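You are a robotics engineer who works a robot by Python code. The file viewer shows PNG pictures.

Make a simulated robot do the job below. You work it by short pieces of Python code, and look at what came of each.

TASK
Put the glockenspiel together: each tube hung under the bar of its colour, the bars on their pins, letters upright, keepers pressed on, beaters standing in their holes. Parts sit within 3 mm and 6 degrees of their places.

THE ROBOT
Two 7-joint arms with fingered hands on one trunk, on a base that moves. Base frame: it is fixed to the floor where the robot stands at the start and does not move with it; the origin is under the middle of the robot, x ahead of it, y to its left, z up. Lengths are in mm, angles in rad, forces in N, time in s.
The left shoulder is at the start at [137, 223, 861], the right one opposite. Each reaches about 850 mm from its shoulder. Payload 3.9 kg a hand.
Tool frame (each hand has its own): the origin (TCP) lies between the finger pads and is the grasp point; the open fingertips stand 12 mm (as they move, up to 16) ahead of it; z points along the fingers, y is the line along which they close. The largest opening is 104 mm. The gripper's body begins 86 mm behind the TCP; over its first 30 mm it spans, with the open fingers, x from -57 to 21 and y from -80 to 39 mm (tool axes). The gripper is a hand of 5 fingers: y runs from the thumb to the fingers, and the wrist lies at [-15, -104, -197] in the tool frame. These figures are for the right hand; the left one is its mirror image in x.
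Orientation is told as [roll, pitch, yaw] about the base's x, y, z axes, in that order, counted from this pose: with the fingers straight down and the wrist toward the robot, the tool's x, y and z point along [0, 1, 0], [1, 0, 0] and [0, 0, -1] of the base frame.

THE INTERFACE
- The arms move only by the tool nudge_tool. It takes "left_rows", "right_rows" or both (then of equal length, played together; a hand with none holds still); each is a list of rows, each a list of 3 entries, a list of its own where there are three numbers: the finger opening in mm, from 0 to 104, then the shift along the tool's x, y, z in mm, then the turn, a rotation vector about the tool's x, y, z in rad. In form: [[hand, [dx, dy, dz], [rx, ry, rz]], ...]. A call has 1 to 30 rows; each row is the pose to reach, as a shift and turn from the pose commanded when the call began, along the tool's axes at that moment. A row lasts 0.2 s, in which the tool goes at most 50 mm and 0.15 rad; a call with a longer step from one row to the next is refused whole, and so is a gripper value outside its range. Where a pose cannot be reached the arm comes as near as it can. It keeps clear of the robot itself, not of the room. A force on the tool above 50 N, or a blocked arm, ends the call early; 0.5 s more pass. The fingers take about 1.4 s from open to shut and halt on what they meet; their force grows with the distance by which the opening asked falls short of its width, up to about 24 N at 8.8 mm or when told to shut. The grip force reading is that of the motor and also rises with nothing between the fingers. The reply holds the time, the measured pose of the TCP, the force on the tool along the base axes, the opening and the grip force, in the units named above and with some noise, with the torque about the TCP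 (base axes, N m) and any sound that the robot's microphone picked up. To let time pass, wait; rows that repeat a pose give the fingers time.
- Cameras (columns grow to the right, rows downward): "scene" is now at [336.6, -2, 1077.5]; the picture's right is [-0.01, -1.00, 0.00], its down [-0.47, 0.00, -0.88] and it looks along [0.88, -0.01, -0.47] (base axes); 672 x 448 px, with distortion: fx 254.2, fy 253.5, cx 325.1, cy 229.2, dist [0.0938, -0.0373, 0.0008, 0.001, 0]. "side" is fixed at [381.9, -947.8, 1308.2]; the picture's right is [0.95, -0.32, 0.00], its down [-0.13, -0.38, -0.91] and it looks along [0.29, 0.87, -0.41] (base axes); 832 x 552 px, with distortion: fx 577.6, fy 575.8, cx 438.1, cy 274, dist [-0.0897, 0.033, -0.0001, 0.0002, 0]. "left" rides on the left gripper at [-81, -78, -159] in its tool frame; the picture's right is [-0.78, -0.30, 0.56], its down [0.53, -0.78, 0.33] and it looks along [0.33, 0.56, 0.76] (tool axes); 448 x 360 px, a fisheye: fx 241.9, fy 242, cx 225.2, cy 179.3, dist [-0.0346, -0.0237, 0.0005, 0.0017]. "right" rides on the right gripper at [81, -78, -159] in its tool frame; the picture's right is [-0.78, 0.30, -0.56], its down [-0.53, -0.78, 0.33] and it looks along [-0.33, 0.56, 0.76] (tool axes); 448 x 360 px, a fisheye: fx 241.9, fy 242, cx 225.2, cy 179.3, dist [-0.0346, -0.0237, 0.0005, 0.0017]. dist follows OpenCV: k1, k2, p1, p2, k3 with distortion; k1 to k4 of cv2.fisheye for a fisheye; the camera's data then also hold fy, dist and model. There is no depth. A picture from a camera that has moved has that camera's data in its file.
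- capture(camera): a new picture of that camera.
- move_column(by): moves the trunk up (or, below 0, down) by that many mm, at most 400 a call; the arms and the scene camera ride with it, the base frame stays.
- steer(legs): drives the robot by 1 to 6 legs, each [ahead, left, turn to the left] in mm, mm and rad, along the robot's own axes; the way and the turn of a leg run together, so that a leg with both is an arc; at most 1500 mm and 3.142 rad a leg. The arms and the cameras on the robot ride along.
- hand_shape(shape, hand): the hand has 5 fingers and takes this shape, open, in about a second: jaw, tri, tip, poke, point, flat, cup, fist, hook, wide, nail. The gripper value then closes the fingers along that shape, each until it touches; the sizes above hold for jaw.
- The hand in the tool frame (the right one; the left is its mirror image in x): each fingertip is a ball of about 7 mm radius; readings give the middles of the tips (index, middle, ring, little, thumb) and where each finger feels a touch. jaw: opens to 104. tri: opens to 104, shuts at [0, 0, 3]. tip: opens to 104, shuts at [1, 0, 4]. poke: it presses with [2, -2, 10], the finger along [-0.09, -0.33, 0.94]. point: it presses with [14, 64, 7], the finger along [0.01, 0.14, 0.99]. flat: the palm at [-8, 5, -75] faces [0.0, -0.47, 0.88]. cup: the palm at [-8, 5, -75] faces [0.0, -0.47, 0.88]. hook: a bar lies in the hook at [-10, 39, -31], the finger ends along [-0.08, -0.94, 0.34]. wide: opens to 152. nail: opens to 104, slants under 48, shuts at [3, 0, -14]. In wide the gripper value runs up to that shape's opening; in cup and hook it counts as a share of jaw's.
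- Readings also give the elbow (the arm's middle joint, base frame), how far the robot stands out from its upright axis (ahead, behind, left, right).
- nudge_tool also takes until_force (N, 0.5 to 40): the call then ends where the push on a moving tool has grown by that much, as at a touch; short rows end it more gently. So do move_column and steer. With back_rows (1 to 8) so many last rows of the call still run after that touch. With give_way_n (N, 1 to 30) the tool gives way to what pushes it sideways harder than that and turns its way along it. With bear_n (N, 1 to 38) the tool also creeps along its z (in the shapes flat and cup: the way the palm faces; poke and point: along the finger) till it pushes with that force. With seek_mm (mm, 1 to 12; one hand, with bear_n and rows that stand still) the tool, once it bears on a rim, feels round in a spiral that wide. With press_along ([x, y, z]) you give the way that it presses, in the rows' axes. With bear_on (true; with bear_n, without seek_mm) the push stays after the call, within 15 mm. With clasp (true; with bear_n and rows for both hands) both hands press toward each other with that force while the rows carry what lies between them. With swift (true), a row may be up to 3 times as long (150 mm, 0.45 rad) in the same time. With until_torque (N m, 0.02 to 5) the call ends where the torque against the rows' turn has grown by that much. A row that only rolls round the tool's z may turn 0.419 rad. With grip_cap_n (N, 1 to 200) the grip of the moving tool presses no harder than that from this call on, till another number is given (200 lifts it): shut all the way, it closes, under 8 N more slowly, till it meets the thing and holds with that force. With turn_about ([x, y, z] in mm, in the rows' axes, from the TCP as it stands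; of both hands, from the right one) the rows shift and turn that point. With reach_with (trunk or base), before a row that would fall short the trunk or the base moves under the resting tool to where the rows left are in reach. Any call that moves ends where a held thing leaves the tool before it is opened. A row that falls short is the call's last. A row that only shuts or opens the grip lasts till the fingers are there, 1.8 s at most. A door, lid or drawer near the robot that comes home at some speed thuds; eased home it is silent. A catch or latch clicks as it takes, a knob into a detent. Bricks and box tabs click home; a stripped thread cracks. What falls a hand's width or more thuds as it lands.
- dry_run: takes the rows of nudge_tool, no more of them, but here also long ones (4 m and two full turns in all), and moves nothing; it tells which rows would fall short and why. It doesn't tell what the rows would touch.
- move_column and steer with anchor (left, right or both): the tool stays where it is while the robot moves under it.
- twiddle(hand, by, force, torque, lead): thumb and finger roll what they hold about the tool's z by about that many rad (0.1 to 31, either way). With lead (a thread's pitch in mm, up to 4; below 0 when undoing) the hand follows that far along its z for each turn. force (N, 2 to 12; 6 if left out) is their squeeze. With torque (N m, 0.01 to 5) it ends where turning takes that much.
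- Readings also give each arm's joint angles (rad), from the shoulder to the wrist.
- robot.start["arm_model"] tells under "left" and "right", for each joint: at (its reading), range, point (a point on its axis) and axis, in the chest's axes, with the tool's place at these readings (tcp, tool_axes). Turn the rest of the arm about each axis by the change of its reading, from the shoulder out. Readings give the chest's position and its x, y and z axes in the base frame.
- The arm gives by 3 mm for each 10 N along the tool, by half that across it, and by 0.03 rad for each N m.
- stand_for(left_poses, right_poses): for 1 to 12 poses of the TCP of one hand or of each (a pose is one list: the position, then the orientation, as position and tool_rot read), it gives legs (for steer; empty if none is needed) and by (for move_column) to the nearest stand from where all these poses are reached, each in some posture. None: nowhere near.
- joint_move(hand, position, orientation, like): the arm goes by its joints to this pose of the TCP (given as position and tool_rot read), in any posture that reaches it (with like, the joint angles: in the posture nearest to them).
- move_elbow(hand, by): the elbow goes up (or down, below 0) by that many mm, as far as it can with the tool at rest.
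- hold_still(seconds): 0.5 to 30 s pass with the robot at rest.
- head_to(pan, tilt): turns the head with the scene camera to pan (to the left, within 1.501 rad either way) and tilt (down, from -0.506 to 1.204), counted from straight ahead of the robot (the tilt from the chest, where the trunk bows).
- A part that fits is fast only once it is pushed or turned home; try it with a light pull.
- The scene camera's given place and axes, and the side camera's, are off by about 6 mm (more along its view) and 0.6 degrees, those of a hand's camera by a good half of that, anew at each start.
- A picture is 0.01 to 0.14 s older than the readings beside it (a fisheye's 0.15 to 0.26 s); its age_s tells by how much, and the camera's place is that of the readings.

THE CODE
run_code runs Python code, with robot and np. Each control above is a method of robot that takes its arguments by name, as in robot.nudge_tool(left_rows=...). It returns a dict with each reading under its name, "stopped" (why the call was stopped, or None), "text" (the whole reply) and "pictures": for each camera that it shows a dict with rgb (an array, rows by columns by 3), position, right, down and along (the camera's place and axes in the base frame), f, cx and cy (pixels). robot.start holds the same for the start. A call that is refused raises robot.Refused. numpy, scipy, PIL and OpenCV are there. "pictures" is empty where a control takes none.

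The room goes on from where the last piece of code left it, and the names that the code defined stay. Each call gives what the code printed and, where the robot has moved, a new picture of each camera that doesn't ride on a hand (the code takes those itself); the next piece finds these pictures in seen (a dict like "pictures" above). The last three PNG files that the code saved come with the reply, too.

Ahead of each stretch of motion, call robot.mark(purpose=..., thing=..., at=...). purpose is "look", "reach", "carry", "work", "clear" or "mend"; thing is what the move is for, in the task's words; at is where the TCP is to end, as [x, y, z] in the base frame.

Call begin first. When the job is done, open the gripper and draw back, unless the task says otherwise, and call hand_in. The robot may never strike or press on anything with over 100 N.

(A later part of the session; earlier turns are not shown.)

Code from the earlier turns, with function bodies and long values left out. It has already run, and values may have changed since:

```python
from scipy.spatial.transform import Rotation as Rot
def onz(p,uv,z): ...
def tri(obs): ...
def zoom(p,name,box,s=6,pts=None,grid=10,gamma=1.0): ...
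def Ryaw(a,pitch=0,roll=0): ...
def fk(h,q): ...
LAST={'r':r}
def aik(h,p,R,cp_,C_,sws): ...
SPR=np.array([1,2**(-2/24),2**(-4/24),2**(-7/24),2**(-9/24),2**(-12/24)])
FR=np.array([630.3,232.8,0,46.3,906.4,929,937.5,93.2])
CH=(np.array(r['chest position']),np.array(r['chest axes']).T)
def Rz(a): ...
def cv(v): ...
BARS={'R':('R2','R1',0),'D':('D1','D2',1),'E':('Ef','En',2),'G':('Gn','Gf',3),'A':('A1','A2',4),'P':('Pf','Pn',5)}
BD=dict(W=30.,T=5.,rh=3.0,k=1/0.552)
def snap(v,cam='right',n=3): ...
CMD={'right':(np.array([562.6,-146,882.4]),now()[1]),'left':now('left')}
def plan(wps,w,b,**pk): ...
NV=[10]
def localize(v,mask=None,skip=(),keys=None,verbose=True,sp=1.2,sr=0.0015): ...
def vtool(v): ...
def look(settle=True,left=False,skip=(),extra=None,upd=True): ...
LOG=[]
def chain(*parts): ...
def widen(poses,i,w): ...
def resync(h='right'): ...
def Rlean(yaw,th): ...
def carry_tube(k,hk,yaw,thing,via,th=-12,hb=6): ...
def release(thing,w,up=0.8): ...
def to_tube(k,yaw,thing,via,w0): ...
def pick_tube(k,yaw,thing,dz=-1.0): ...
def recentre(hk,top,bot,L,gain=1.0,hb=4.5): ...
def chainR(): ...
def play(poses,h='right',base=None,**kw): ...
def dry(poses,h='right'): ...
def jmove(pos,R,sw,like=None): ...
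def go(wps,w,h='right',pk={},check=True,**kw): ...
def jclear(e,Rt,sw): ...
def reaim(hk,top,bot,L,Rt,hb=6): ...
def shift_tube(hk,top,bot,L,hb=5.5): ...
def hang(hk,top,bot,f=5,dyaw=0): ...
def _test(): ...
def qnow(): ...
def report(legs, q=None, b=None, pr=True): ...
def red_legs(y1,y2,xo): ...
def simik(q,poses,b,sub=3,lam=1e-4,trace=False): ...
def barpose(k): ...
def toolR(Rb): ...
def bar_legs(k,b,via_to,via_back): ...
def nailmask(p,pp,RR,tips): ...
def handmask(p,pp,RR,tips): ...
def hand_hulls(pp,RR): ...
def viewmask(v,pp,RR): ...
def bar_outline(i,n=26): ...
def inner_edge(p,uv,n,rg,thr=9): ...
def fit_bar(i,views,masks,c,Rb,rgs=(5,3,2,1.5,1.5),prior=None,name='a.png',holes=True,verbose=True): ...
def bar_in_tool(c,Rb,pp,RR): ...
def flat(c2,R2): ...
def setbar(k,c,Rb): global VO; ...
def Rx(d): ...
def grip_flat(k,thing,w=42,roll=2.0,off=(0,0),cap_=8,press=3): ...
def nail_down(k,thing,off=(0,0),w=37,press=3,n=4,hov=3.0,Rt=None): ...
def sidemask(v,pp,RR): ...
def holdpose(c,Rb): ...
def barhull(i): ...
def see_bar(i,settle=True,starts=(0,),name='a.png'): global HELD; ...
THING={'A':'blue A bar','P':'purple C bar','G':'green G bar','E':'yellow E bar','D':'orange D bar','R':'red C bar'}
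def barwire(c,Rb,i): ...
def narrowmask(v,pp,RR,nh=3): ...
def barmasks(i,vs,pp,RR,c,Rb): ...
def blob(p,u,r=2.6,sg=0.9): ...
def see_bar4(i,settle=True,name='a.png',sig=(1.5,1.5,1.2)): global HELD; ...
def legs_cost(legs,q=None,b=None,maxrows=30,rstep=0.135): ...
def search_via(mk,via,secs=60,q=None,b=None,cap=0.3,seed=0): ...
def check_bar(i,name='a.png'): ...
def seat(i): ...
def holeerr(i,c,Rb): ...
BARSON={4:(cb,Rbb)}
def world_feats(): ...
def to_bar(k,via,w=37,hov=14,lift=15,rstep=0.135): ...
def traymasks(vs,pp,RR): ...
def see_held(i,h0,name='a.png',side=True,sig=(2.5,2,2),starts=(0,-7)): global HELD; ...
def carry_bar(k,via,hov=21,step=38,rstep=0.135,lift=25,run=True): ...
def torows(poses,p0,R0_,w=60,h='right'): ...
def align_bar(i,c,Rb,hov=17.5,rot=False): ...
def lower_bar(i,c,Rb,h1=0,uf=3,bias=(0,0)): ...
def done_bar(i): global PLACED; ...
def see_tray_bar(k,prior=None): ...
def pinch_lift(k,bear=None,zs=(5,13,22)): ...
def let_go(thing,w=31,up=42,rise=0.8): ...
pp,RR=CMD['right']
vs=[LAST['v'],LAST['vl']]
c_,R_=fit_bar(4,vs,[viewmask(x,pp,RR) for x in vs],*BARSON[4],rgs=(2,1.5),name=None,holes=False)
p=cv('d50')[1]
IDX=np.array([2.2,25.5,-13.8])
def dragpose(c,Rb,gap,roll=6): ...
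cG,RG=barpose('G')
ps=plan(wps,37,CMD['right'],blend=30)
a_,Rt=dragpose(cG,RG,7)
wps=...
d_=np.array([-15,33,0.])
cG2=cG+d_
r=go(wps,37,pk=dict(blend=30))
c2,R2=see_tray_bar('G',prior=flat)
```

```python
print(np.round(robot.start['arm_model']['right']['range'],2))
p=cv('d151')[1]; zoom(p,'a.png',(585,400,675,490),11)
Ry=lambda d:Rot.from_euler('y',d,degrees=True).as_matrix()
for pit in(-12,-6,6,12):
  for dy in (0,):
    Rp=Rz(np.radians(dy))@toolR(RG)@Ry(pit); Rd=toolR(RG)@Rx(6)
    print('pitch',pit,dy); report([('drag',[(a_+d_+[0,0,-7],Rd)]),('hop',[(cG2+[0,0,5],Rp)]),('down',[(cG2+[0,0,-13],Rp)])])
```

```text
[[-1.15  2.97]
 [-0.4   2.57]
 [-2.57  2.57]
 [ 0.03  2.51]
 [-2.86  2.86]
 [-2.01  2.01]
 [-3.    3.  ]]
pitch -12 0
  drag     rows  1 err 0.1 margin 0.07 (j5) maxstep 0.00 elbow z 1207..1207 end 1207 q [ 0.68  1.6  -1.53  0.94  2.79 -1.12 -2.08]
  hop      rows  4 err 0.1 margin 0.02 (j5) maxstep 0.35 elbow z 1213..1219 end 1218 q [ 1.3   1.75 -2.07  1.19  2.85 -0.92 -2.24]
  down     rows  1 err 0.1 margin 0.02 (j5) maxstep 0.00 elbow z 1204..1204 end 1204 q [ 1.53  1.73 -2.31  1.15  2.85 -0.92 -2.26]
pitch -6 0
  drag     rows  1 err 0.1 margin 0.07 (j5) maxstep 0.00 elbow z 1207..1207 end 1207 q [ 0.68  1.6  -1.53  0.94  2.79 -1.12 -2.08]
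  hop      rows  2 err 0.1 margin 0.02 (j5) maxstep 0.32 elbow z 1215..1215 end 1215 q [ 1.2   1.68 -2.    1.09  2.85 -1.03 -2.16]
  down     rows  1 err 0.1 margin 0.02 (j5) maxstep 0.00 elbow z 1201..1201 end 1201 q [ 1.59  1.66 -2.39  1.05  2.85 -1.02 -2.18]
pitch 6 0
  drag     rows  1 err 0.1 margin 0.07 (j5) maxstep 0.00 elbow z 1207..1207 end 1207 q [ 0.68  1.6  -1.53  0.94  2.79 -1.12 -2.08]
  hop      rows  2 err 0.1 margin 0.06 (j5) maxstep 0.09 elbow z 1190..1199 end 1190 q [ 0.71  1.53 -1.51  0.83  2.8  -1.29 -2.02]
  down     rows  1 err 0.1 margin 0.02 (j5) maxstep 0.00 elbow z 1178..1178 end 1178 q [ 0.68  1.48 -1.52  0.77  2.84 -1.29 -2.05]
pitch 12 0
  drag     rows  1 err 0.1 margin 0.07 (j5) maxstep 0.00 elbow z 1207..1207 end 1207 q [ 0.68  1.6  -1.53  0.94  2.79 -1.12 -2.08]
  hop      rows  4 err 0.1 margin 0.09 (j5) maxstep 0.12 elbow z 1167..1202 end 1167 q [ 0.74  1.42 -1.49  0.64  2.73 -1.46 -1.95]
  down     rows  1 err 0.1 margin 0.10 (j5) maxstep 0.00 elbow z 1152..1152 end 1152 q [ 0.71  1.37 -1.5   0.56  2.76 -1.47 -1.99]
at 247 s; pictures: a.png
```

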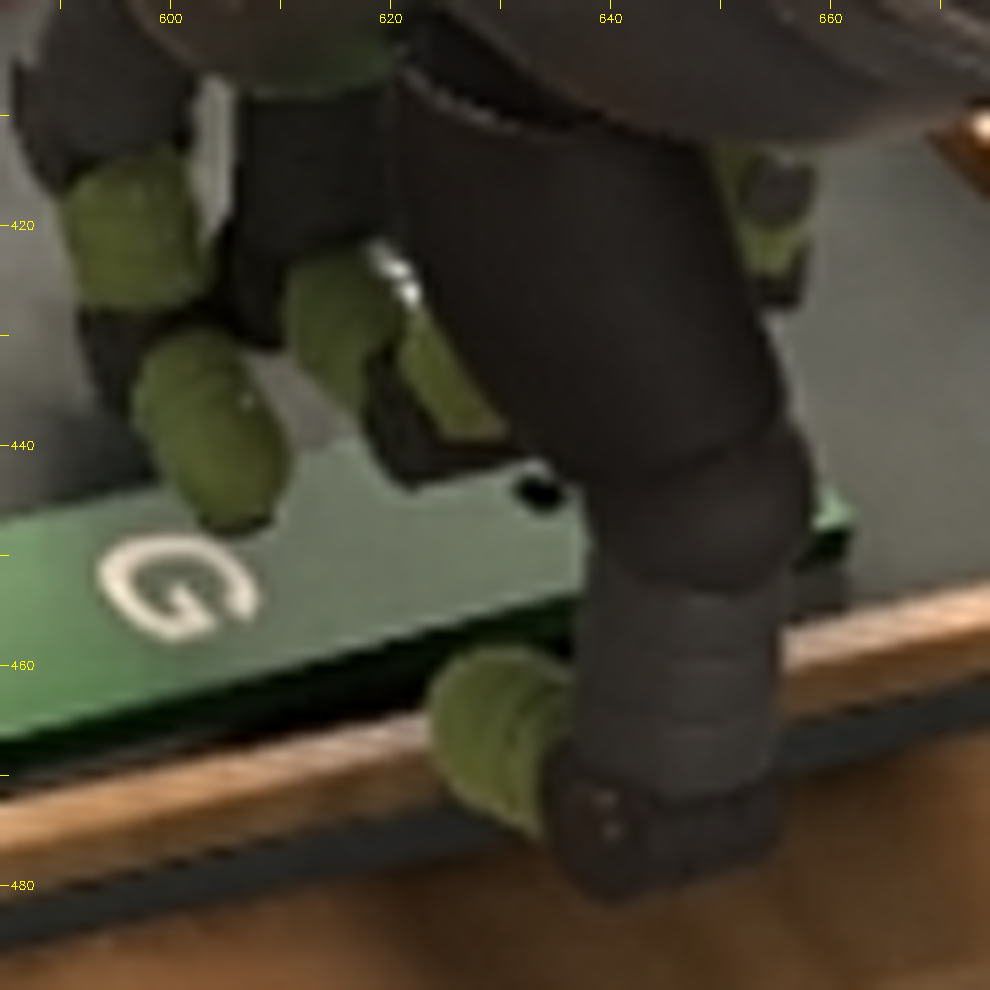

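```python
sws=np.arange(30,150,15)
for nm,pos,Rt_,dz in [('now',CMD['right'][0],CMD['right'][1],0),('pinch',cG2+[0,0,-13],toolR(RG),0),('yaw-10',cG2+[0,0,-13],Rz(-.175)@toolR(RG),0),('yaw+10',cG2+[0,0,-13],Rz(.175)@toolR(RG),0),('trunk-40',cG2+[0,0,-13],toolR(RG),-40)]:
    print(nm)
    for sw,q_ in zip(sws,aik('right',pos,Rt_,CH[0]+[0,0,dz],CH[1],sws)): print('  ',sw,np.round(q_,2),round((CH[0]+CH[1]@fk('right',q_)[2][3])[2]+dz))
pp,RR=vtool('r51')
for nm,ur,us in [('thumb cap',(209,271),(639.5,473.5)),('thumb ball',(220.5,243),(630.5,464.5))]:
    X=tri([(cv('r51')[1],ur),(cv('d151')[1],us)]); X=X[0] if isinstance(X,tuple) else X; print(nm,np.round(RR.T@(np.ravel(X)[:3]-pp),1))
```

```text
now
   30 [ 0.09  0.98  0.87  0.72  1.   -1.82 -1.95] 1049
   45 [-0.03  1.04  0.73  0.72  1.25 -1.74 -1.91] 1063
   60 [-0.15  1.11  0.58  0.72  1.5  -1.64 -1.89] 1081
   75 [-0.26  1.19  0.44  0.72  1.74 -1.55 -1.9 ] 1103
   90 [-0.36  1.28  0.28  0.72  1.99 -1.46 -1.92] 1126
   105 [-0.43  1.36  0.1   0.72  2.24 -1.38 -1.97] 1149
   120 [-0.41  1.45 -0.15  0.72  2.5  -1.31 -2.04] 1171
   135 [ 0.26  1.53 -1.07  0.72  2.77 -1.26 -2.13] 1189
pinch
   30 [ 0.02  0.85  0.89  0.93  1.11 -1.84 -1.83] 1012
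   45 [-0.12  0.93  0.76  0.93  1.35 -1.73 -1.78] 1030
   60 [-0.24  1.01  0.63  0.93  1.59 -1.61 -1.77] 1054
   75 [-0.37  1.11  0.5   0.93  1.82 -1.49 -1.79] 1082
   90 [-0.49  1.21  0.37  0.93  2.06 -1.38 -1.83] 1112
   105 [-0.6   1.32  0.25  0.93  2.31 -1.28 -1.9 ] 1142
   120 [-0.7   1.43  0.11  0.93  2.57 -1.2  -2.  ] 1170
   135 [-0.68  1.54 -0.15  0.93  2.85 -1.15 -2.12] 1194
yaw-10
   30 [-0.05  0.8   0.96  1.03  1.14 -1.77 -1.65] 1000
   45 [-0.2   0.88  0.83  1.03  1.37 -1.64 -1.61] 1020
   60 [-0.34  0.97  0.72  1.03  1.59 -1.51 -1.6 ] 1047
   75 [-0.49  1.06  0.61  1.03  1.82 -1.38 -1.62] 1078
   90 [-0.64  1.17  0.52  1.03  2.06 -1.25 -1.67] 1112
   105 [-0.81  1.28  0.45  1.03  2.31 -1.14 -1.75] 1145
   120 [-1.05  1.39  0.45  1.03  2.59 -1.06 -1.86] 1177
   135 [-1.64  1.5   0.81  1.03  2.89 -1.01 -2.01] 1203
yaw+10
   30 [ 0.1   0.89  0.82  0.82  1.07 -1.91 -2.  ] 1024
   45 [-0.02  0.97  0.67  0.82  1.32 -1.81 -1.96] 1040
   60 [-0.12  1.05  0.51  0.82  1.56 -1.7  -1.95] 1061
   75 [-0.22  1.14  0.36  0.82  1.8  -1.59 -1.96] 1086
   90 [-0.29  1.24  0.18  0.82  2.04 -1.49 -2.  ] 1112
   105 [-0.32  1.34 -0.03  0.82  2.28 -1.4  -2.06] 1139
   120 [-0.2   1.44 -0.39  0.82  2.54 -1.33 -2.14] 1163
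   135 [ 0.64  1.51 -1.47  0.82  2.8  -1.28 -2.24] 1184
trunk-40
   30 [-0.01  0.88  0.93  1.02  1.15 -1.91 -1.74] 979
   45 [-0.16  0.96  0.82  1.02  1.39 -1.79 -1.7 ] 1000
   60 [-0.32  1.04  0.72  1.02  1.62 -1.66 -1.69] 1027
   75 [-0.49  1.14  0.64  1.02  1.85 -1.53 -1.71] 1059
   90 [-0.69  1.24  0.59  1.02  2.08 -1.4  -1.76] 1093
   105 [-0.94  1.34  0.61  1.02  2.32 -1.3  -1.84] 1127
   120 [-1.4   1.44  0.83  1.02  2.58 -1.21 -1.95] 1159
   135 [-2.53  1.48  1.72  1.02  2.86 -1.16 -2.08] 1186
thumb cap [  6.8 -50.7 -22.6]
thumb ball [  1.6 -27.1 -16.3]
at 247 s; pictures: none, as the robot has not moved
```

```python
for sw in(122,112,100):
    q0=aik('right',*CMD['right'],CH[0],CH[1],[sw])[0]; print(sw,q0.round(2),round((CH[0]+CH[1]@fk('right',q0)[2][3])[2]))
    report([('drag',[(a_+[0,0,-7],Rt),(a_+d_+[0,0,-7],Rt)]),('hop',[(cG2+[0,0,5],toolR(RG))]),('down',[(cG2+[0,0,-13],toolR(RG))]),('carry',[(cG2+[0,0,50],toolR(RG)),(np.array([730,-400,930.]),Ryaw(89)),(np.array([660,-20,980.]),Ryaw(90)),(seat(3)[0]+[0,0,10],Ryaw(90))])],q=q0)
```

```text
122 [-0.39  1.47 -0.21  0.72  2.53 -1.3  -2.05] 1173
  drag     rows  2 err 3.4 margin 0.02 (j5) maxstep 0.31 elbow z 1173..1208 end 1208 q [-0.53  1.6  -0.36  0.91  2.85 -1.13 -2.11]
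  hop      rows  1 err 6.3 margin 0.02 (j5) maxstep 0.00 elbow z 1200..1200 end 1200 q [-0.15  1.57 -0.67  0.91  2.85 -1.19 -2.09]
  down     rows  1 err 0.7 margin 0.02 (j5) maxstep 0.00 elbow z 1192..1192 end 1192 q [-0.46  1.54 -0.36  0.92  2.85 -1.15 -2.12]
  carry    rows 21 err 79.2 margin 0.01 (j1) maxstep 0.60 elbow z 1177..1318 end 1318 q [-1.14  2.55  0.78  1.71  1.86 -0.28  0.01]
112 [-0.44  1.41  0.    0.72  2.36 -1.34 -2.  ] 1160
  drag     rows  2 err 0.2 margin 0.30 (j1) maxstep 0.39 elbow z 1158..1173 end 1173 q [-0.85  1.42  0.32  0.94  2.41 -1.2  -1.93]
  hop      rows  1 err 0.1 margin 0.31 (j1) maxstep 0.00 elbow z 1167..1167 end 1167 q [-0.84  1.39  0.38  0.97  2.44 -1.24 -1.92]
  down     rows  1 err 0.1 margin 0.37 (j5) maxstep 0.00 elbow z 1161..1161 end 1161 q [-0.66  1.4   0.14  0.93  2.49 -1.22 -1.97]
  carry    rows 21 err 79.2 margin 0.01 (j1) maxstep 0.32 elbow z 1169..1318 end 1318 q [-1.14  2.55  0.78  1.71  1.86 -0.28  0.01]
100 [-0.41  1.33  0.17  0.72  2.15 -1.4  -1.95] 1141
  drag     rows  2 err 0.1 margin 0.48 (j1) maxstep 0.24 elbow z 1138..1146 end 1146 q [-0.67  1.32  0.37  0.94  2.17 -1.29 -1.84]
  hop      rows  1 err 0.1 margin 0.49 (j1) maxstep 0.00 elbow z 1139..1139 end 1139 q [-0.67  1.29  0.42  0.97  2.21 -1.32 -1.84]
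  down     rows  1 err 0.1 margin 0.60 (j1) maxstep 0.00 elbow z 1130..1130 end 1130 q [-0.55  1.28  0.28  0.93  2.22 -1.31 -1.87]
  carry    rows 21 err 79.2 margin 0.01 (j1) maxstep 0.21 elbow z 1138..1318 end 1318 q [-1.14  2.55  0.78  1.71  1.86 -0.28  0.01]
at 247 s; pictures: none, as the robot has not moved
```

```python
for dx in(-15,0,10):
  for pit in(0,3,6):
    for dy in(0,5):
      dd=np.array([dx,33,0.]); cg=cG+dd; Rp=Rz(np.radians(dy))@toolR(RG)@Ry(pit)
      q,b2,o=report([('drag',[(a_+[0,0,-7],Rt),(a_+dd+[0,0,-7],Rt)]),('hop',[(cg+[0,0,5],Rp)]),('down',[(cg+[0,0,-13],Rp)])],pr=False)
      q2,_,o2=report([('carry',[(cg+[0,0,50],Rp),(np.array([730,-400,930.]),Ryaw(89)),(np.array([660,-20,980.]),Ryaw(90)),(seat(3)[0]+[0,0,10],Ryaw(90))])],q,b2,pr=False)
      print(dx,pit,dy,q.round(2),'err %.1f'%o[-1][0],q2.round(2),'%.1f %.2f'%o2[0][:2])
```

```text
-15 0 0 [ 1.82  1.6  -2.55  0.97  2.85 -1.12 -2.11] err 45.5 [ 1.61  0.47 -1.9   1.37  1.7  -0.63 -0.06] 0.1 0.04
-15 0 5 [ 0.52  1.53 -1.37  0.87  2.85 -1.21 -2.18] err 0.4 [ 1.06  0.4  -0.96  1.37  1.11 -1.17 -0.17] 0.1 0.02
-15 3 0 [ 0.45  1.52 -1.28  0.85  2.85 -1.22 -2.09] err 0.3 [ 1.03  0.38 -0.9   1.37  1.07 -1.2  -0.19] 0.1 0.02
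-15 3 5 [ 0.69  1.49 -1.52  0.8   2.82 -1.28 -2.14] err 0.1 [ 1.15  0.45 -1.14  1.37  1.22 -1.07 -0.12] 0.1 0.07
-15 6 0 [ 0.68  1.48 -1.52  0.77  2.84 -1.29 -2.05] err 0.1 [ 1.16  0.45 -1.14  1.37  1.22 -1.06 -0.12] 0.1 0.05
-15 6 5 [ 0.7   1.45 -1.51  0.72  2.78 -1.36 -2.1 ] err 0.1 [ 1.17  0.45 -1.16  1.37  1.23 -1.05 -0.12] 0.1 0.11
0 0 0 [ 0.45  1.51 -1.26  0.82  2.85 -1.2  -2.11] err 0.2 [ 1.02  0.37 -0.9   1.37  1.07 -1.21 -0.19] 0.1 0.02
0 0 5 [ 0.69  1.48 -1.51  0.76  2.83 -1.27 -2.18] err 0.1 [ 1.16  0.45 -1.14  1.37  1.22 -1.07 -0.12] 0.1 0.05
0 3 0 [ 0.69  1.46 -1.51  0.74  2.84 -1.27 -2.08] err 0.1 [ 1.16  0.45 -1.15  1.37  1.22 -1.06 -0.12] 0.1 0.04
0 3 5 [ 0.71  1.43 -1.5   0.68  2.79 -1.35 -2.14] err 0.1 [ 1.17  0.46 -1.17  1.37  1.24 -1.05 -0.11] 0.1 0.10
0 6 0 [ 0.71  1.41 -1.5   0.64  2.8  -1.36 -2.05] err 0.1 [ 1.18  0.46 -1.18  1.37  1.24 -1.04 -0.11] 0.1 0.09
0 6 5 [ 0.73  1.37 -1.49  0.57  2.74 -1.44 -2.1 ] err 0.1 [ 1.19  0.46 -1.2   1.37  1.25 -1.03 -0.11] 0.1 0.14
10 0 0 [ 0.64  1.47 -1.44  0.75  2.85 -1.24 -2.11] err 0.1 [ 1.13  0.44 -1.09  1.37  1.19 -1.1  -0.14] 0.1 0.04
10 0 5 [ 0.71  1.43 -1.5   0.68  2.81 -1.32 -2.17] err 0.1 [ 1.17  0.45 -1.17  1.37  1.23 -1.05 -0.12] 0.1 0.08
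10 3 0 [ 0.71  1.42 -1.5   0.65  2.82 -1.32 -2.08] err 0.1 [ 1.18  0.46 -1.18  1.37  1.24 -1.05 -0.11] 0.1 0.07
10 3 5 [ 0.73  1.38 -1.49  0.57  2.76 -1.4  -2.14] err 0.1 [ 1.19  0.46 -1.2   1.37  1.25 -1.03 -0.11] 0.1 0.12
10 6 0 [ 0.73  1.36 -1.5   0.53  2.78 -1.42 -2.05] err 0.1 [ 1.19  0.46 -1.21  1.37  1.26 -1.03 -0.11] 0.1 0.11
10 6 5 [ 0.76  1.3  -1.49  0.43  2.71 -1.51 -2.11] err 0.1 [ 1.21  0.47 -1.23  1.37  1.27 -1.01 -0.1 ] 0.1 0.17
at 247 s; pictures: none, as the robot has not moved
```

```python
setbar('G',c2,R2); cG,RG=barpose('G')
def slide_bar(k,d,turn=0,roll=6,press=3,n=5,gap=3):
    c,Rb=barpose(k); ps=[dragpose(c,Rb,gap,roll)+(37,)]*4
    for t in (np.array([0.1,0.32,0.6,0.86,1]) if n==5 else np.linspace(0,1,n+1)[1:]):
        ps.append(dragpose(c+np.array(d)*t,Rz(np.radians(turn*t))@Rb,gap,roll)+(37,))
    ps.append(ps[-1]); dd=dry(ps); assert dd.startswith('every'),dd
    robot.mark(purpose='work',thing=THING[k],at=(ps[-1][0]-[0,0,gap]).round(1).tolist())
    r=play(ps,bear_n=press); return c+d,Rz(np.radians(turn))@Rb
cn,Rn=slide_bar('G',[-8,30,0],turn=6)
v=look(skip=('Gn','Gf','k4')); pp,RR=vtool(v); nm='d%d'%(100+NV[0]); snap(nm,'side'); localize(nm,viewmask(nm,pp,RR),skip=('Gn','Gf','k4'))
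c2,R2=fit_bar(3,[v,nm],traymasks([v,nm],pp,RR),cn,Rn,rgs=(8,5,3,2,1.5),prior=flat); print(c2-cn)
```

```text
t 249.3  | at [ 742.1 -499.6  825.8] off aim [-0.2 -0.5 -5.4] [ 0.26 -0.03 -0.29] | F [0.9, 0.0, -1.2]  w 37.1 gf 0.1 | q [ 0.7   1.54 -1.51  0.82  2.74 -1.23 -2.15] elb z 1193
r52 right 6 feats, med 0.16 px shift [-0.4 -0.2  0.4] [0.01 0.02 0.08]
tool seen [ 741.82 -500.42  825.28] minus cmd [-0.31 -0.8  -0.52] [ 0.04  0.04 -0.09]
d152 side 5 feats, med 0.09 px shift [ 0.1  0.3 -0.5] [-0.    0.02  0.  ]
bar [ 738.04 -472.97  832.75] roll,pitch,yaw [-0.03  0.06 -1.16] sd [8.   0.3  0.34] [0.23 0.23 0.29] edges [(15, 0.08), (10, 0.1)] holes []
[ 0.15 -0.38  0.46]
at 250 s; pictures: scene, side, a.png
```

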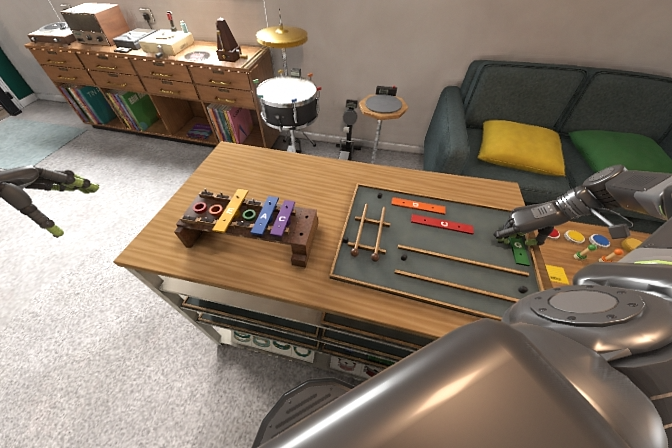

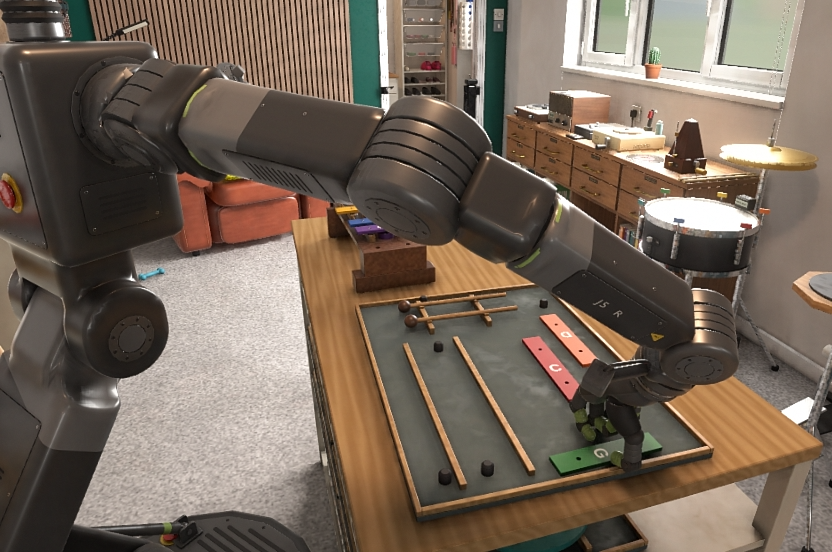

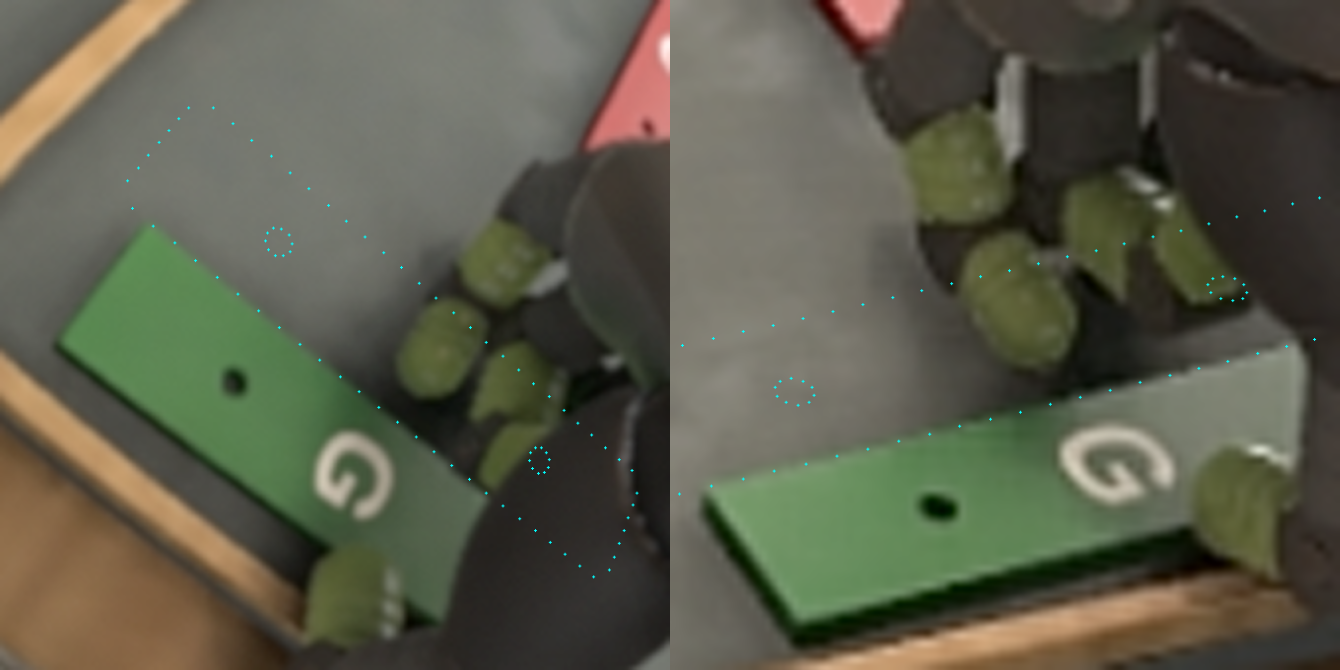

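```python
print(LAST['r']['right_fingertips'],LAST['r'].get('right_touch'), LOG[-1][3]['text'][-600:])
def thumbpose(pt,yaw,pit,roll,TB): Rt=Ryaw(yaw)@Ry(pit)@Rx(roll); return np.array(pt,float)-Rt@TB,Rt
TB=np.array([1,-37,3.])
for yaw,pit,roll in((95,4,-3),(95,7,-3),(98,5,-3)):
    f_=lambda pt:thumbpose(pt,yaw,pit,roll,TB)
    print(yaw,pit,roll); report([('up',[f_([750,-524,850])]),('dn',[f_([750,-524,835])]),('push',[f_([746,-493,835])]),('hop',[(cG+[-3,31,5],Ryaw(94)@Ry(3))]),('down',[(cG+[-3,31,-13],Ryaw(94)@Ry(3))])])
```

```text
[[2.6, 26.2, -13.7], [-8.8, -3.9, -46.4], [-25.0, -6.4, -55.8], [-36.6, -7.7, -62.5], [2.7, -25.9, -15.7]] None shape: nail
right_fingertips: [[1.1, 25.5, -14.7], [-8.8, -3.9, -46.4], [-25.0, -6.4, -55.8], [-36.6, -7.7, -62.5], [2.7, -25.9, -15.7]]
right_joint angles: [0.7, 1.539, -1.506, 0.82, 2.737, -1.229, -2.154]
right_elbow: [514.9, -501.6, 1193.0]
right joints allow a turn about the tool's z of: [0.175, -1.222]
trunk travel left (down, up): [-328.0, 63.0]
robot x, y, heading: [153.7, -92.0, 0.66]
stands out: [708.0, 349.0, 488.0, 824.0]
chest position: [133.1, -105.2, 1214.0]
chest axes: [[0.7905, 0.6122, -0.0162], [-0.6123, 0.7906, 0.0013], [0.0137, 0.0089, 0.9999]]
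head pan, tilt: [-0.452, 0.88]
95 4 -3
  up       rows  4 err 0.1 margin 0.11 (j5) maxstep 0.11 elbow z 1162..1185 end 1162 q [ 0.75  1.4  -1.47  0.5   2.76 -1.56 -2.16]
  dn       rows  1 err 0.1 margin 0.08 (j5) maxstep 0.00 elbow z 1147..1147 end 1147 q [ 0.73  1.35 -1.48  0.42  2.78 -1.57 -2.19]
  push     rows  1 err 0.1 margin 0.10 (j5) maxstep 0.00 elbow z 1173..1173 end 1173 q [ 0.74  1.45 -1.47  0.71  2.76 -1.41 -2.1 ]
  hop      rows  1 err 0.1 margin 0.11 (j5) maxstep 0.00 elbow z 1180..1180 end 1180 q [ 0.73  1.48 -1.48  0.74  2.75 -1.35 -2.11]
  down     rows  1 err 0.1 margin 0.08 (j5) maxstep 0.00 elbow z 1166..1166 end 1166 q [ 0.7   1.43 -1.5   0.68  2.79 -1.35 -2.14]
95 7 -3
  up       rows  4 err 0.1 margin 0.13 (j5) maxstep 0.17 elbow z 1143..1183 end 1143 q [ 0.8   1.31 -1.48  0.32  2.7  -1.67 -2.15]
  dn       rows  1 err 0.8 margin 0.09 (j4) maxstep 0.00 elbow z 1118..1118 end 1118 q [ 0.78  1.2  -1.48  0.13  2.71 -1.74 -2.2 ]
  push     rows  1 err 0.1 margin 0.14 (j5) maxstep 0.00 elbow z 1161..1161 end 1161 q [ 0.77  1.39 -1.47  0.61  2.72 -1.49 -2.07]
  hop      rows  1 err 0.1 margin 0.11 (j5) maxstep 0.00 elbow z 1180..1180 end 1180 q [ 0.72  1.48 -1.48  0.74  2.75 -1.35 -2.1 ]
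  down     rows  1 err 0.1 margin 0.08 (j5) maxstep 0.00 elbow z 1166..1166 end 1166 q [ 0.69  1.43 -1.49  0.68  2.78 -1.35 -2.14]
98 5 -3
  up       rows  4 err 0.1 margin 0.13 (j5) maxstep 0.14 elbow z 1153..1184 end 1153 q [ 0.78  1.35 -1.47  0.41  2.7  -1.63 -2.19]
  dn       rows  1 err 0.1 margin 0.15 (j5) maxstep 0.00 elbow z 1134..1134 end 1134 q [ 0.76  1.28 -1.47  0.29  2.72 -1.67 -2.23]
  push     rows  1 err 0.1 margin 0.15 (j5) maxstep 0.00 elbow z 1166..1166 end 1166 q [ 0.76  1.42 -1.47  0.65  2.72 -1.47 -2.12]
  hop      rows  1 err 0.1 margin 0.11 (j5) maxstep 0.00 elbow z 1180..1180 end 1180 q [ 0.73  1.48 -1.48  0.74  2.75 -1.35 -2.1 ]
  down     rows  1 err 0.1 margin 0.08 (j5) maxstep 0.00 elbow z 1166..1166 end 1166 q [ 0.7   1.43 -1.49  0.68  2.79 -1.35 -2.14]
at 250 s; pictures: none, as the robot has not moved
```

```python
b=CMD['right']; a_,Rt=thumbpose([750,-523.8,850],94,3,-2,TB)
ps=[(b[0]+[0,2,12],b[1],37),((b[0]+a_)/2+[0,0,12],Rot.from_matrix([b[1],Rt]).mean().as_matrix(),58),(a_,Rt,58),(a_,Rt,58)]
print(dry(ps)); robot.mark(purpose='mend',thing=THING['G'],at=(a_-[0,0,14]).round(1).tolist())
r=play(ps); v=look(); pp,RR=vtool(v); ft=np.array(LAST['r']['right_fingertips']); print(ft,(pp+ft@RR.T).round(1))
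nm='d%d'%(100+NV[0]); snap(nm,'side'); localize(nm,viewmask(nm,pp,RR))
c2,R2=fit_bar(3,[v,nm],traymasks([v,nm],pp,RR),cG,RG,rgs=(3,2,1.5),prior=flat); zoom(cv(nm)[1],'b.png',(560,380,680,490),9)
```

```text
every row is in reach
t 251.2  | at [ 748.8 -486.6  854.9] off aim [0.1 0.3 0.7] [-0.12  0.11  0.5 ] | F [0.0, 0.4, -0.3]  w 57.7 gf 0.1 | q [ 0.74  1.47 -1.45  0.62  2.75 -1.48 -2.13] elb z 1177
r53 right 7 feats, med 0.15 px shift [ 0.9 -0.2  0.1] [-0.03 -0.02  0.06]
tool seen [ 749.87 -486.29  853.9 ] minus cmd [ 1.22  0.64 -0.34] [-0.18  0.14  0.45]
[[ -0.4  36.1  -7.5]
 [ -8.8  -3.9 -46.4]
 [-25.   -6.4 -55.8]
 [-36.6  -7.7 -62.5]
 [  0.2 -37.3  -6.9]] [[ 748.  -450.5  862.5]
 [ 761.6 -490.8  899.6]
 [ 778.4 -492.3  908. ]
 [ 790.5 -492.9  914. ]
 [ 752.9 -523.7  859.6]]
d153 side 8 feats, med 0.08 px shift [ 0.2  0.1 -0.4] [ 0.    0.01 -0.01]
bar [ 746.07 -502.29  831.97] roll,pitch,yaw [-0.02  0.   -1.17] sd [0.12 0.14 0.2 ] [0.2  0.14 0.15] edges [(42, 0.09), (51, 0.1)] holes [('r53', -1, [0.3, -0.1]), ('d153', -1, [0.2, 0.0])]
at 252 s; pictures: scene, side, a.png, b.png
```

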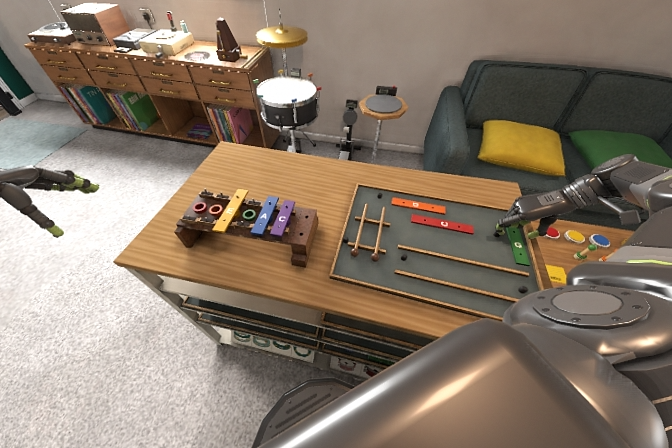

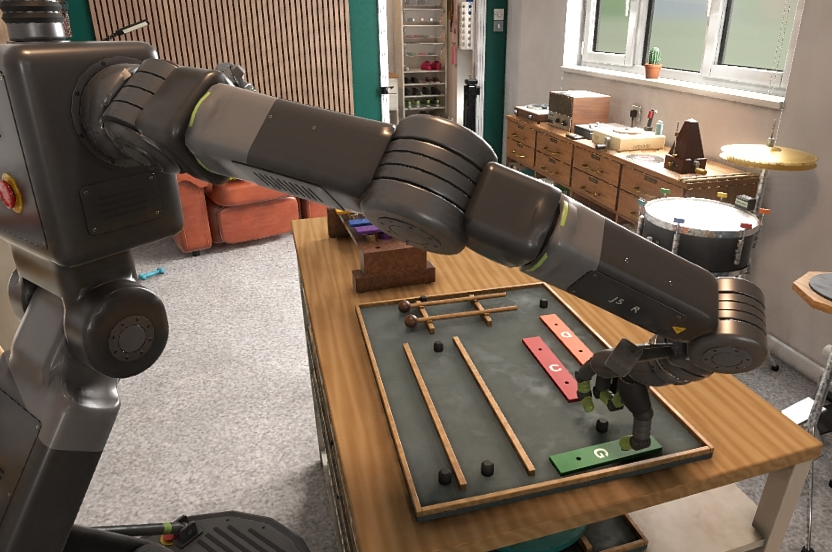

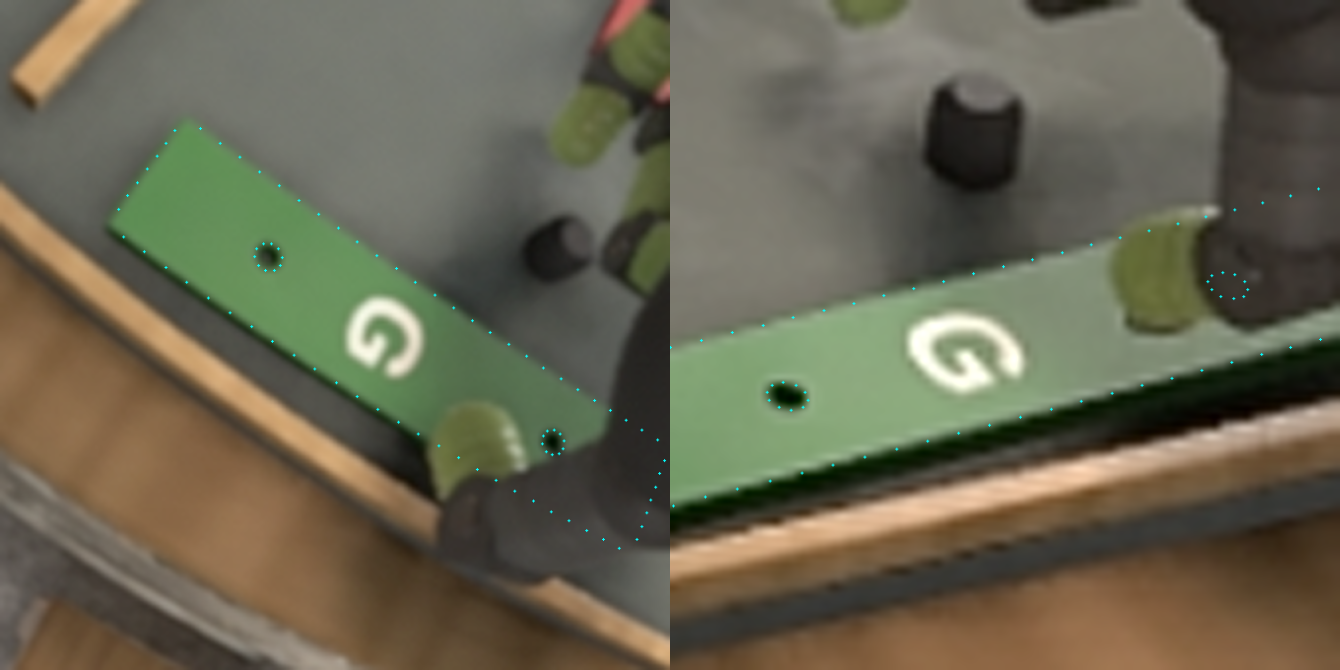

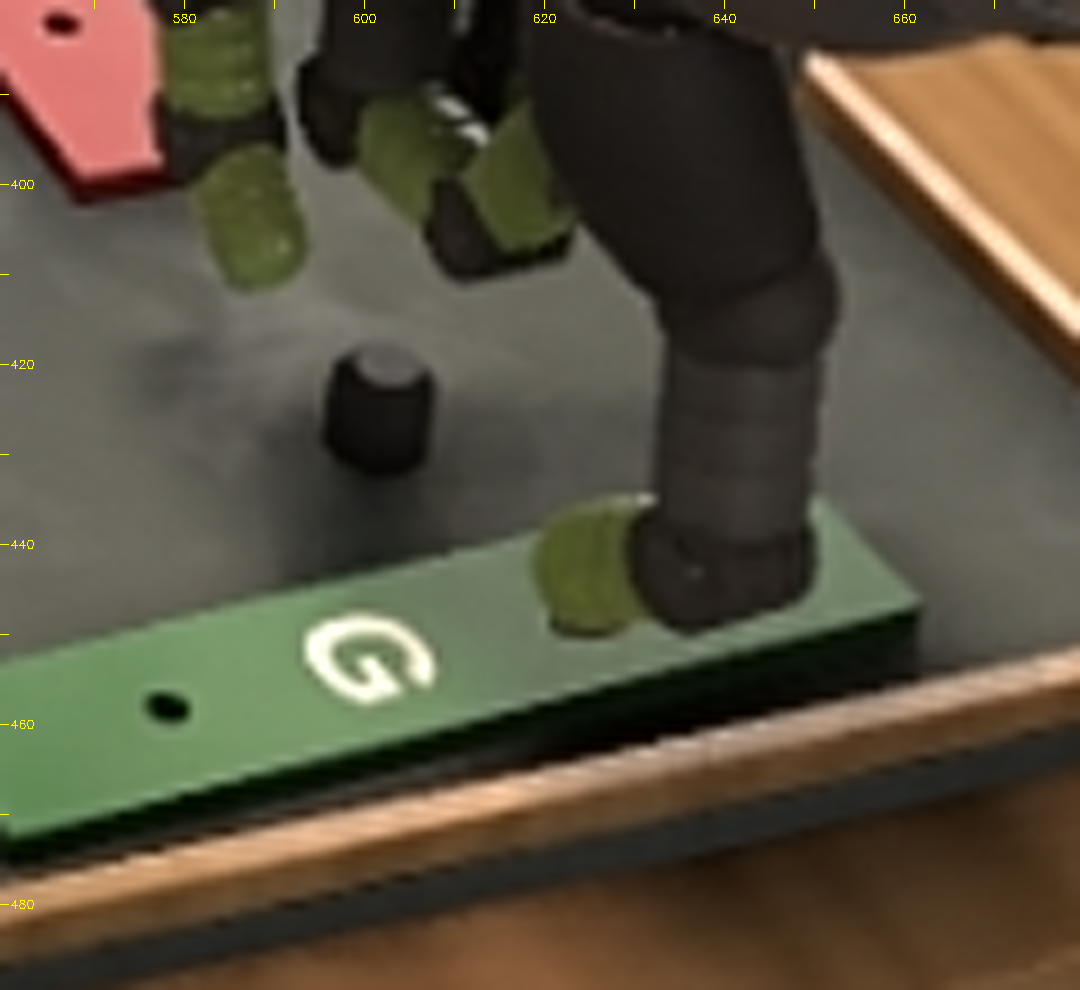

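```python
setbar('G',c2,R2); cG,RG=barpose('G'); TB=np.array([0.3,-37.2,-7.0]); Rt=CMD['right'][1]
tp=lambda x,y,z:(np.array([x,y,z])-Rt@TB,Rt,58)
r=play([tp(750,-523,z) for z in(852,845,840)],until_force=3)
z0=(CMD['right'][0]+Rt@TB)[2]; print('thumb z',z0)
robot.mark(purpose='work',thing=THING['G'],at=tp(746,-493,836)[0].round(1).tolist())
ps=[tp(750,-523,z0)]*3+[tp(750-0.13*t,-523+t,z0) for t in(1,2.2,3.6,5.2,7,10)]
r=play(ps,bear_n=3)
v=look(skip=('Gn','Gf','k4')); pp,RR=vtool(v); print('thumb',(pp+RR@TB).round(1),LAST['r'].get('right_mean force'))
nm='d%d'%(100+NV[0]); snap(nm,'side'); localize(nm,viewmask(nm,pp,RR),skip=('Gn','Gf','k4'))
c2,R2=fit_bar(3,[v,nm],traymasks([v,nm],pp,RR),cG+[-1,9,0],RG,rgs=(8,5,3,2,1.5),prior=flat); print(c2-cG)
```

```text
t 252.9  | at [ 748.2 -487.4  833.8] off aim [ 1.1 -1.7 -0.4] [-0.02 -0.12  0.02] | F [0.3, 0.7, 0.2]  w 57.7 gf 0.0 | q [ 0.69  1.42 -1.46  0.56  2.79 -1.47 -2.17] elb z 1161
thumb z 840.0
t 255.1  | at [ 745.4 -477.5  830.8] off aim [-0.4 -1.8 -3.4] [-0.12 -0.17  0.06] | F [1.0, -0.7, 1.3]  w 57.7 gf 0.0 | q [ 0.68  1.44 -1.45  0.65  2.79 -1.42 -2.15] elb z 1171
    ['right_touch: [-, -, -, -, [-2.9, -33.2, 0.5]]']
r54 right 5 feats, med 0.26 px shift [-0.3 -1.  -0.2] [-0.02 -0.02  0.09]
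tool seen [ 744.91 -477.87  830.83] minus cmd [-0.45 -0.37  0.05] [ 0.01  0.05 -0.1 ]
thumb [ 747.8 -515.2  836.7] [-0.04, -0.34, 1.05]
d154 side 4 feats, med 0.05 px shift [ 0.1 -0.4 -0.2] [ 0.01 -0.01 -0.  ]
bar [ 743.9  -493.21  832.67] roll,pitch,yaw [-0.05  0.02  1.33] sd [0.12 0.17 0.22] [0.21 0.19 0.19] edges [(36, 0.11), (38, 0.1)] holes [('r54', -1, [0.4, -0.1]), ('d154', -1, [0.4, 0.2])]
[-2.17  9.09  0.7 ]
at 256 s; pictures: scene, side, a.png
```

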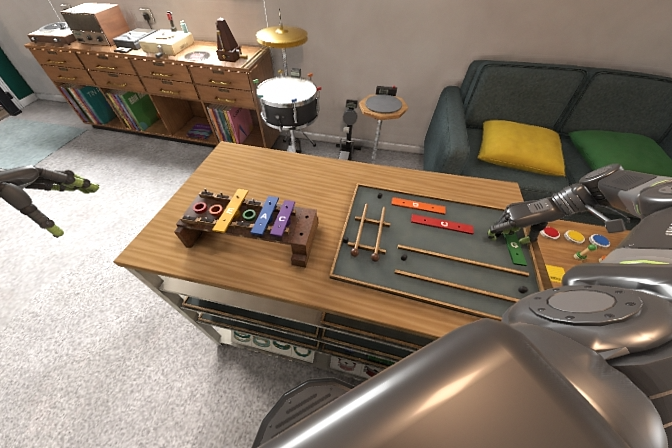

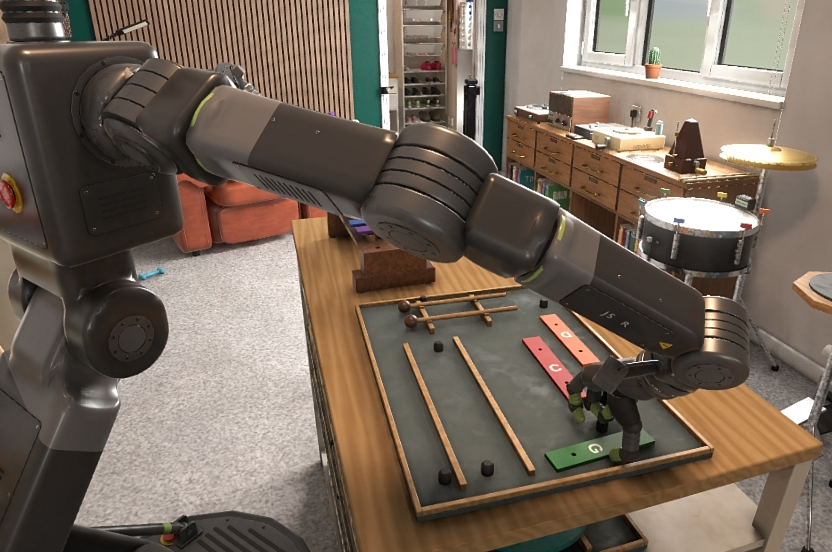

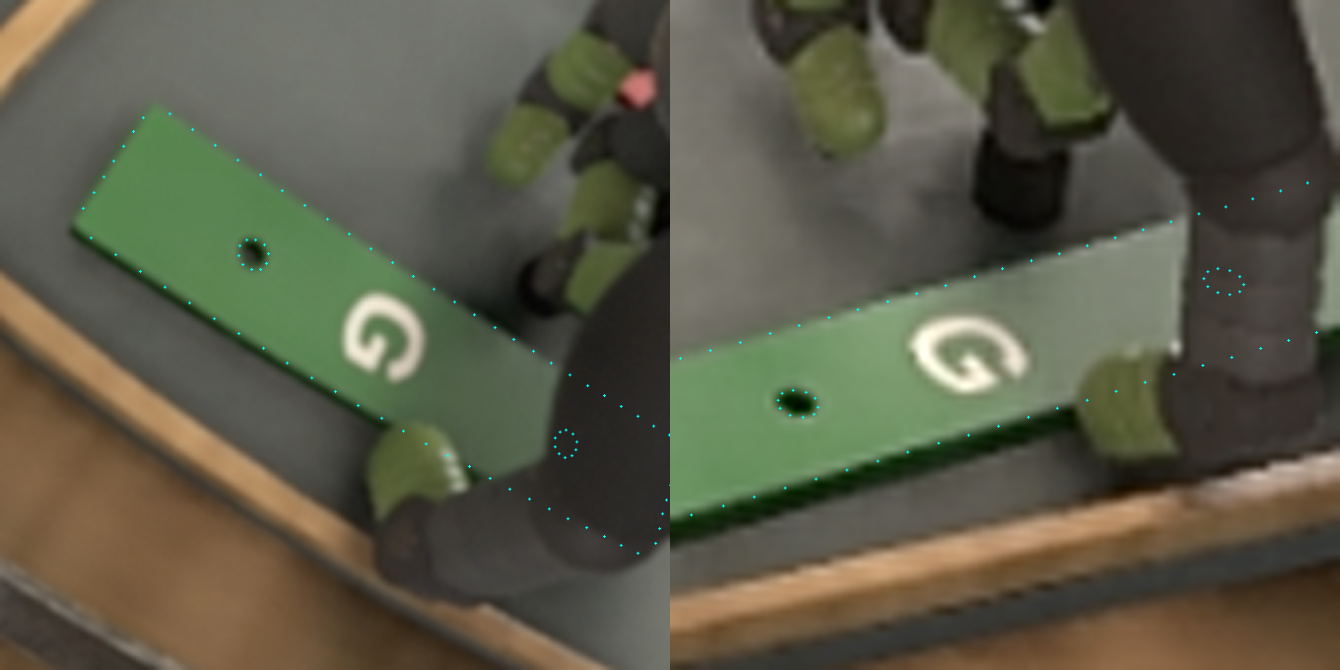

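```python
b=CMD['right']; r=play([(b[0]+np.array([-3.5,19,0.3])*t,b[1],58) for t in(0.2,0.5,0.8,1)],until_force=6)
sk=('Gn','Gf','k4'); v=look(skip=sk); pp,RR=vtool(v); print('thumb',(pp+RR@TB).round(1))
nm='d%d'%(100+NV[0]); snap(nm,'side'); localize(nm,viewmask(nm,pp,RR),skip=sk)
c2,R2=fit_bar(3,[v,nm],traymasks([v,nm],pp,RR),c2+[-3,19,0],Rz(0.06)@R2,rgs=(8,5,3,2,1.5),prior=flat); print(c2-cG)
```

```text
t 257.1  | at [ 741.7 -456.9  830.8] off aim [ 0.3  1.9 -0.3] [0.1  0.13 0.14] | F [0.2, 0.0, 1.2]  w 57.7 gf 0.0 | q [ 0.69  1.49 -1.44  0.79  2.78 -1.33 -2.1 ] elb z 1177
r55 right 5 feats, med 0.22 px shift [ 0.4 -1.2  0.4] [-0.01  0.04  0.11]
tool seen [ 741.46 -457.73  830.81] minus cmd [ 0.05  1.14 -0.32] [0.15 0.15 0.02]
thumb [ 744.4 -495.   836.6]
d155 side 5 feats, med 0.07 px shift [ 0.1  0.3 -0.4] [-0.    0.02 -0.  ]
bar [ 739.85 -473.03  832.82] roll,pitch,yaw [-0.16  0.05  2.57] sd [0.12 0.19 0.24] [0.26 0.19 0.2 ] edges [(36, 0.13), (39, 0.19)] holes [('r55', -1, [0.6, 0.0]), ('d155', -1, [0.3, 0.1])]
[-6.21 29.27  0.85]
at 258 s; pictures: scene, side, a.png
```

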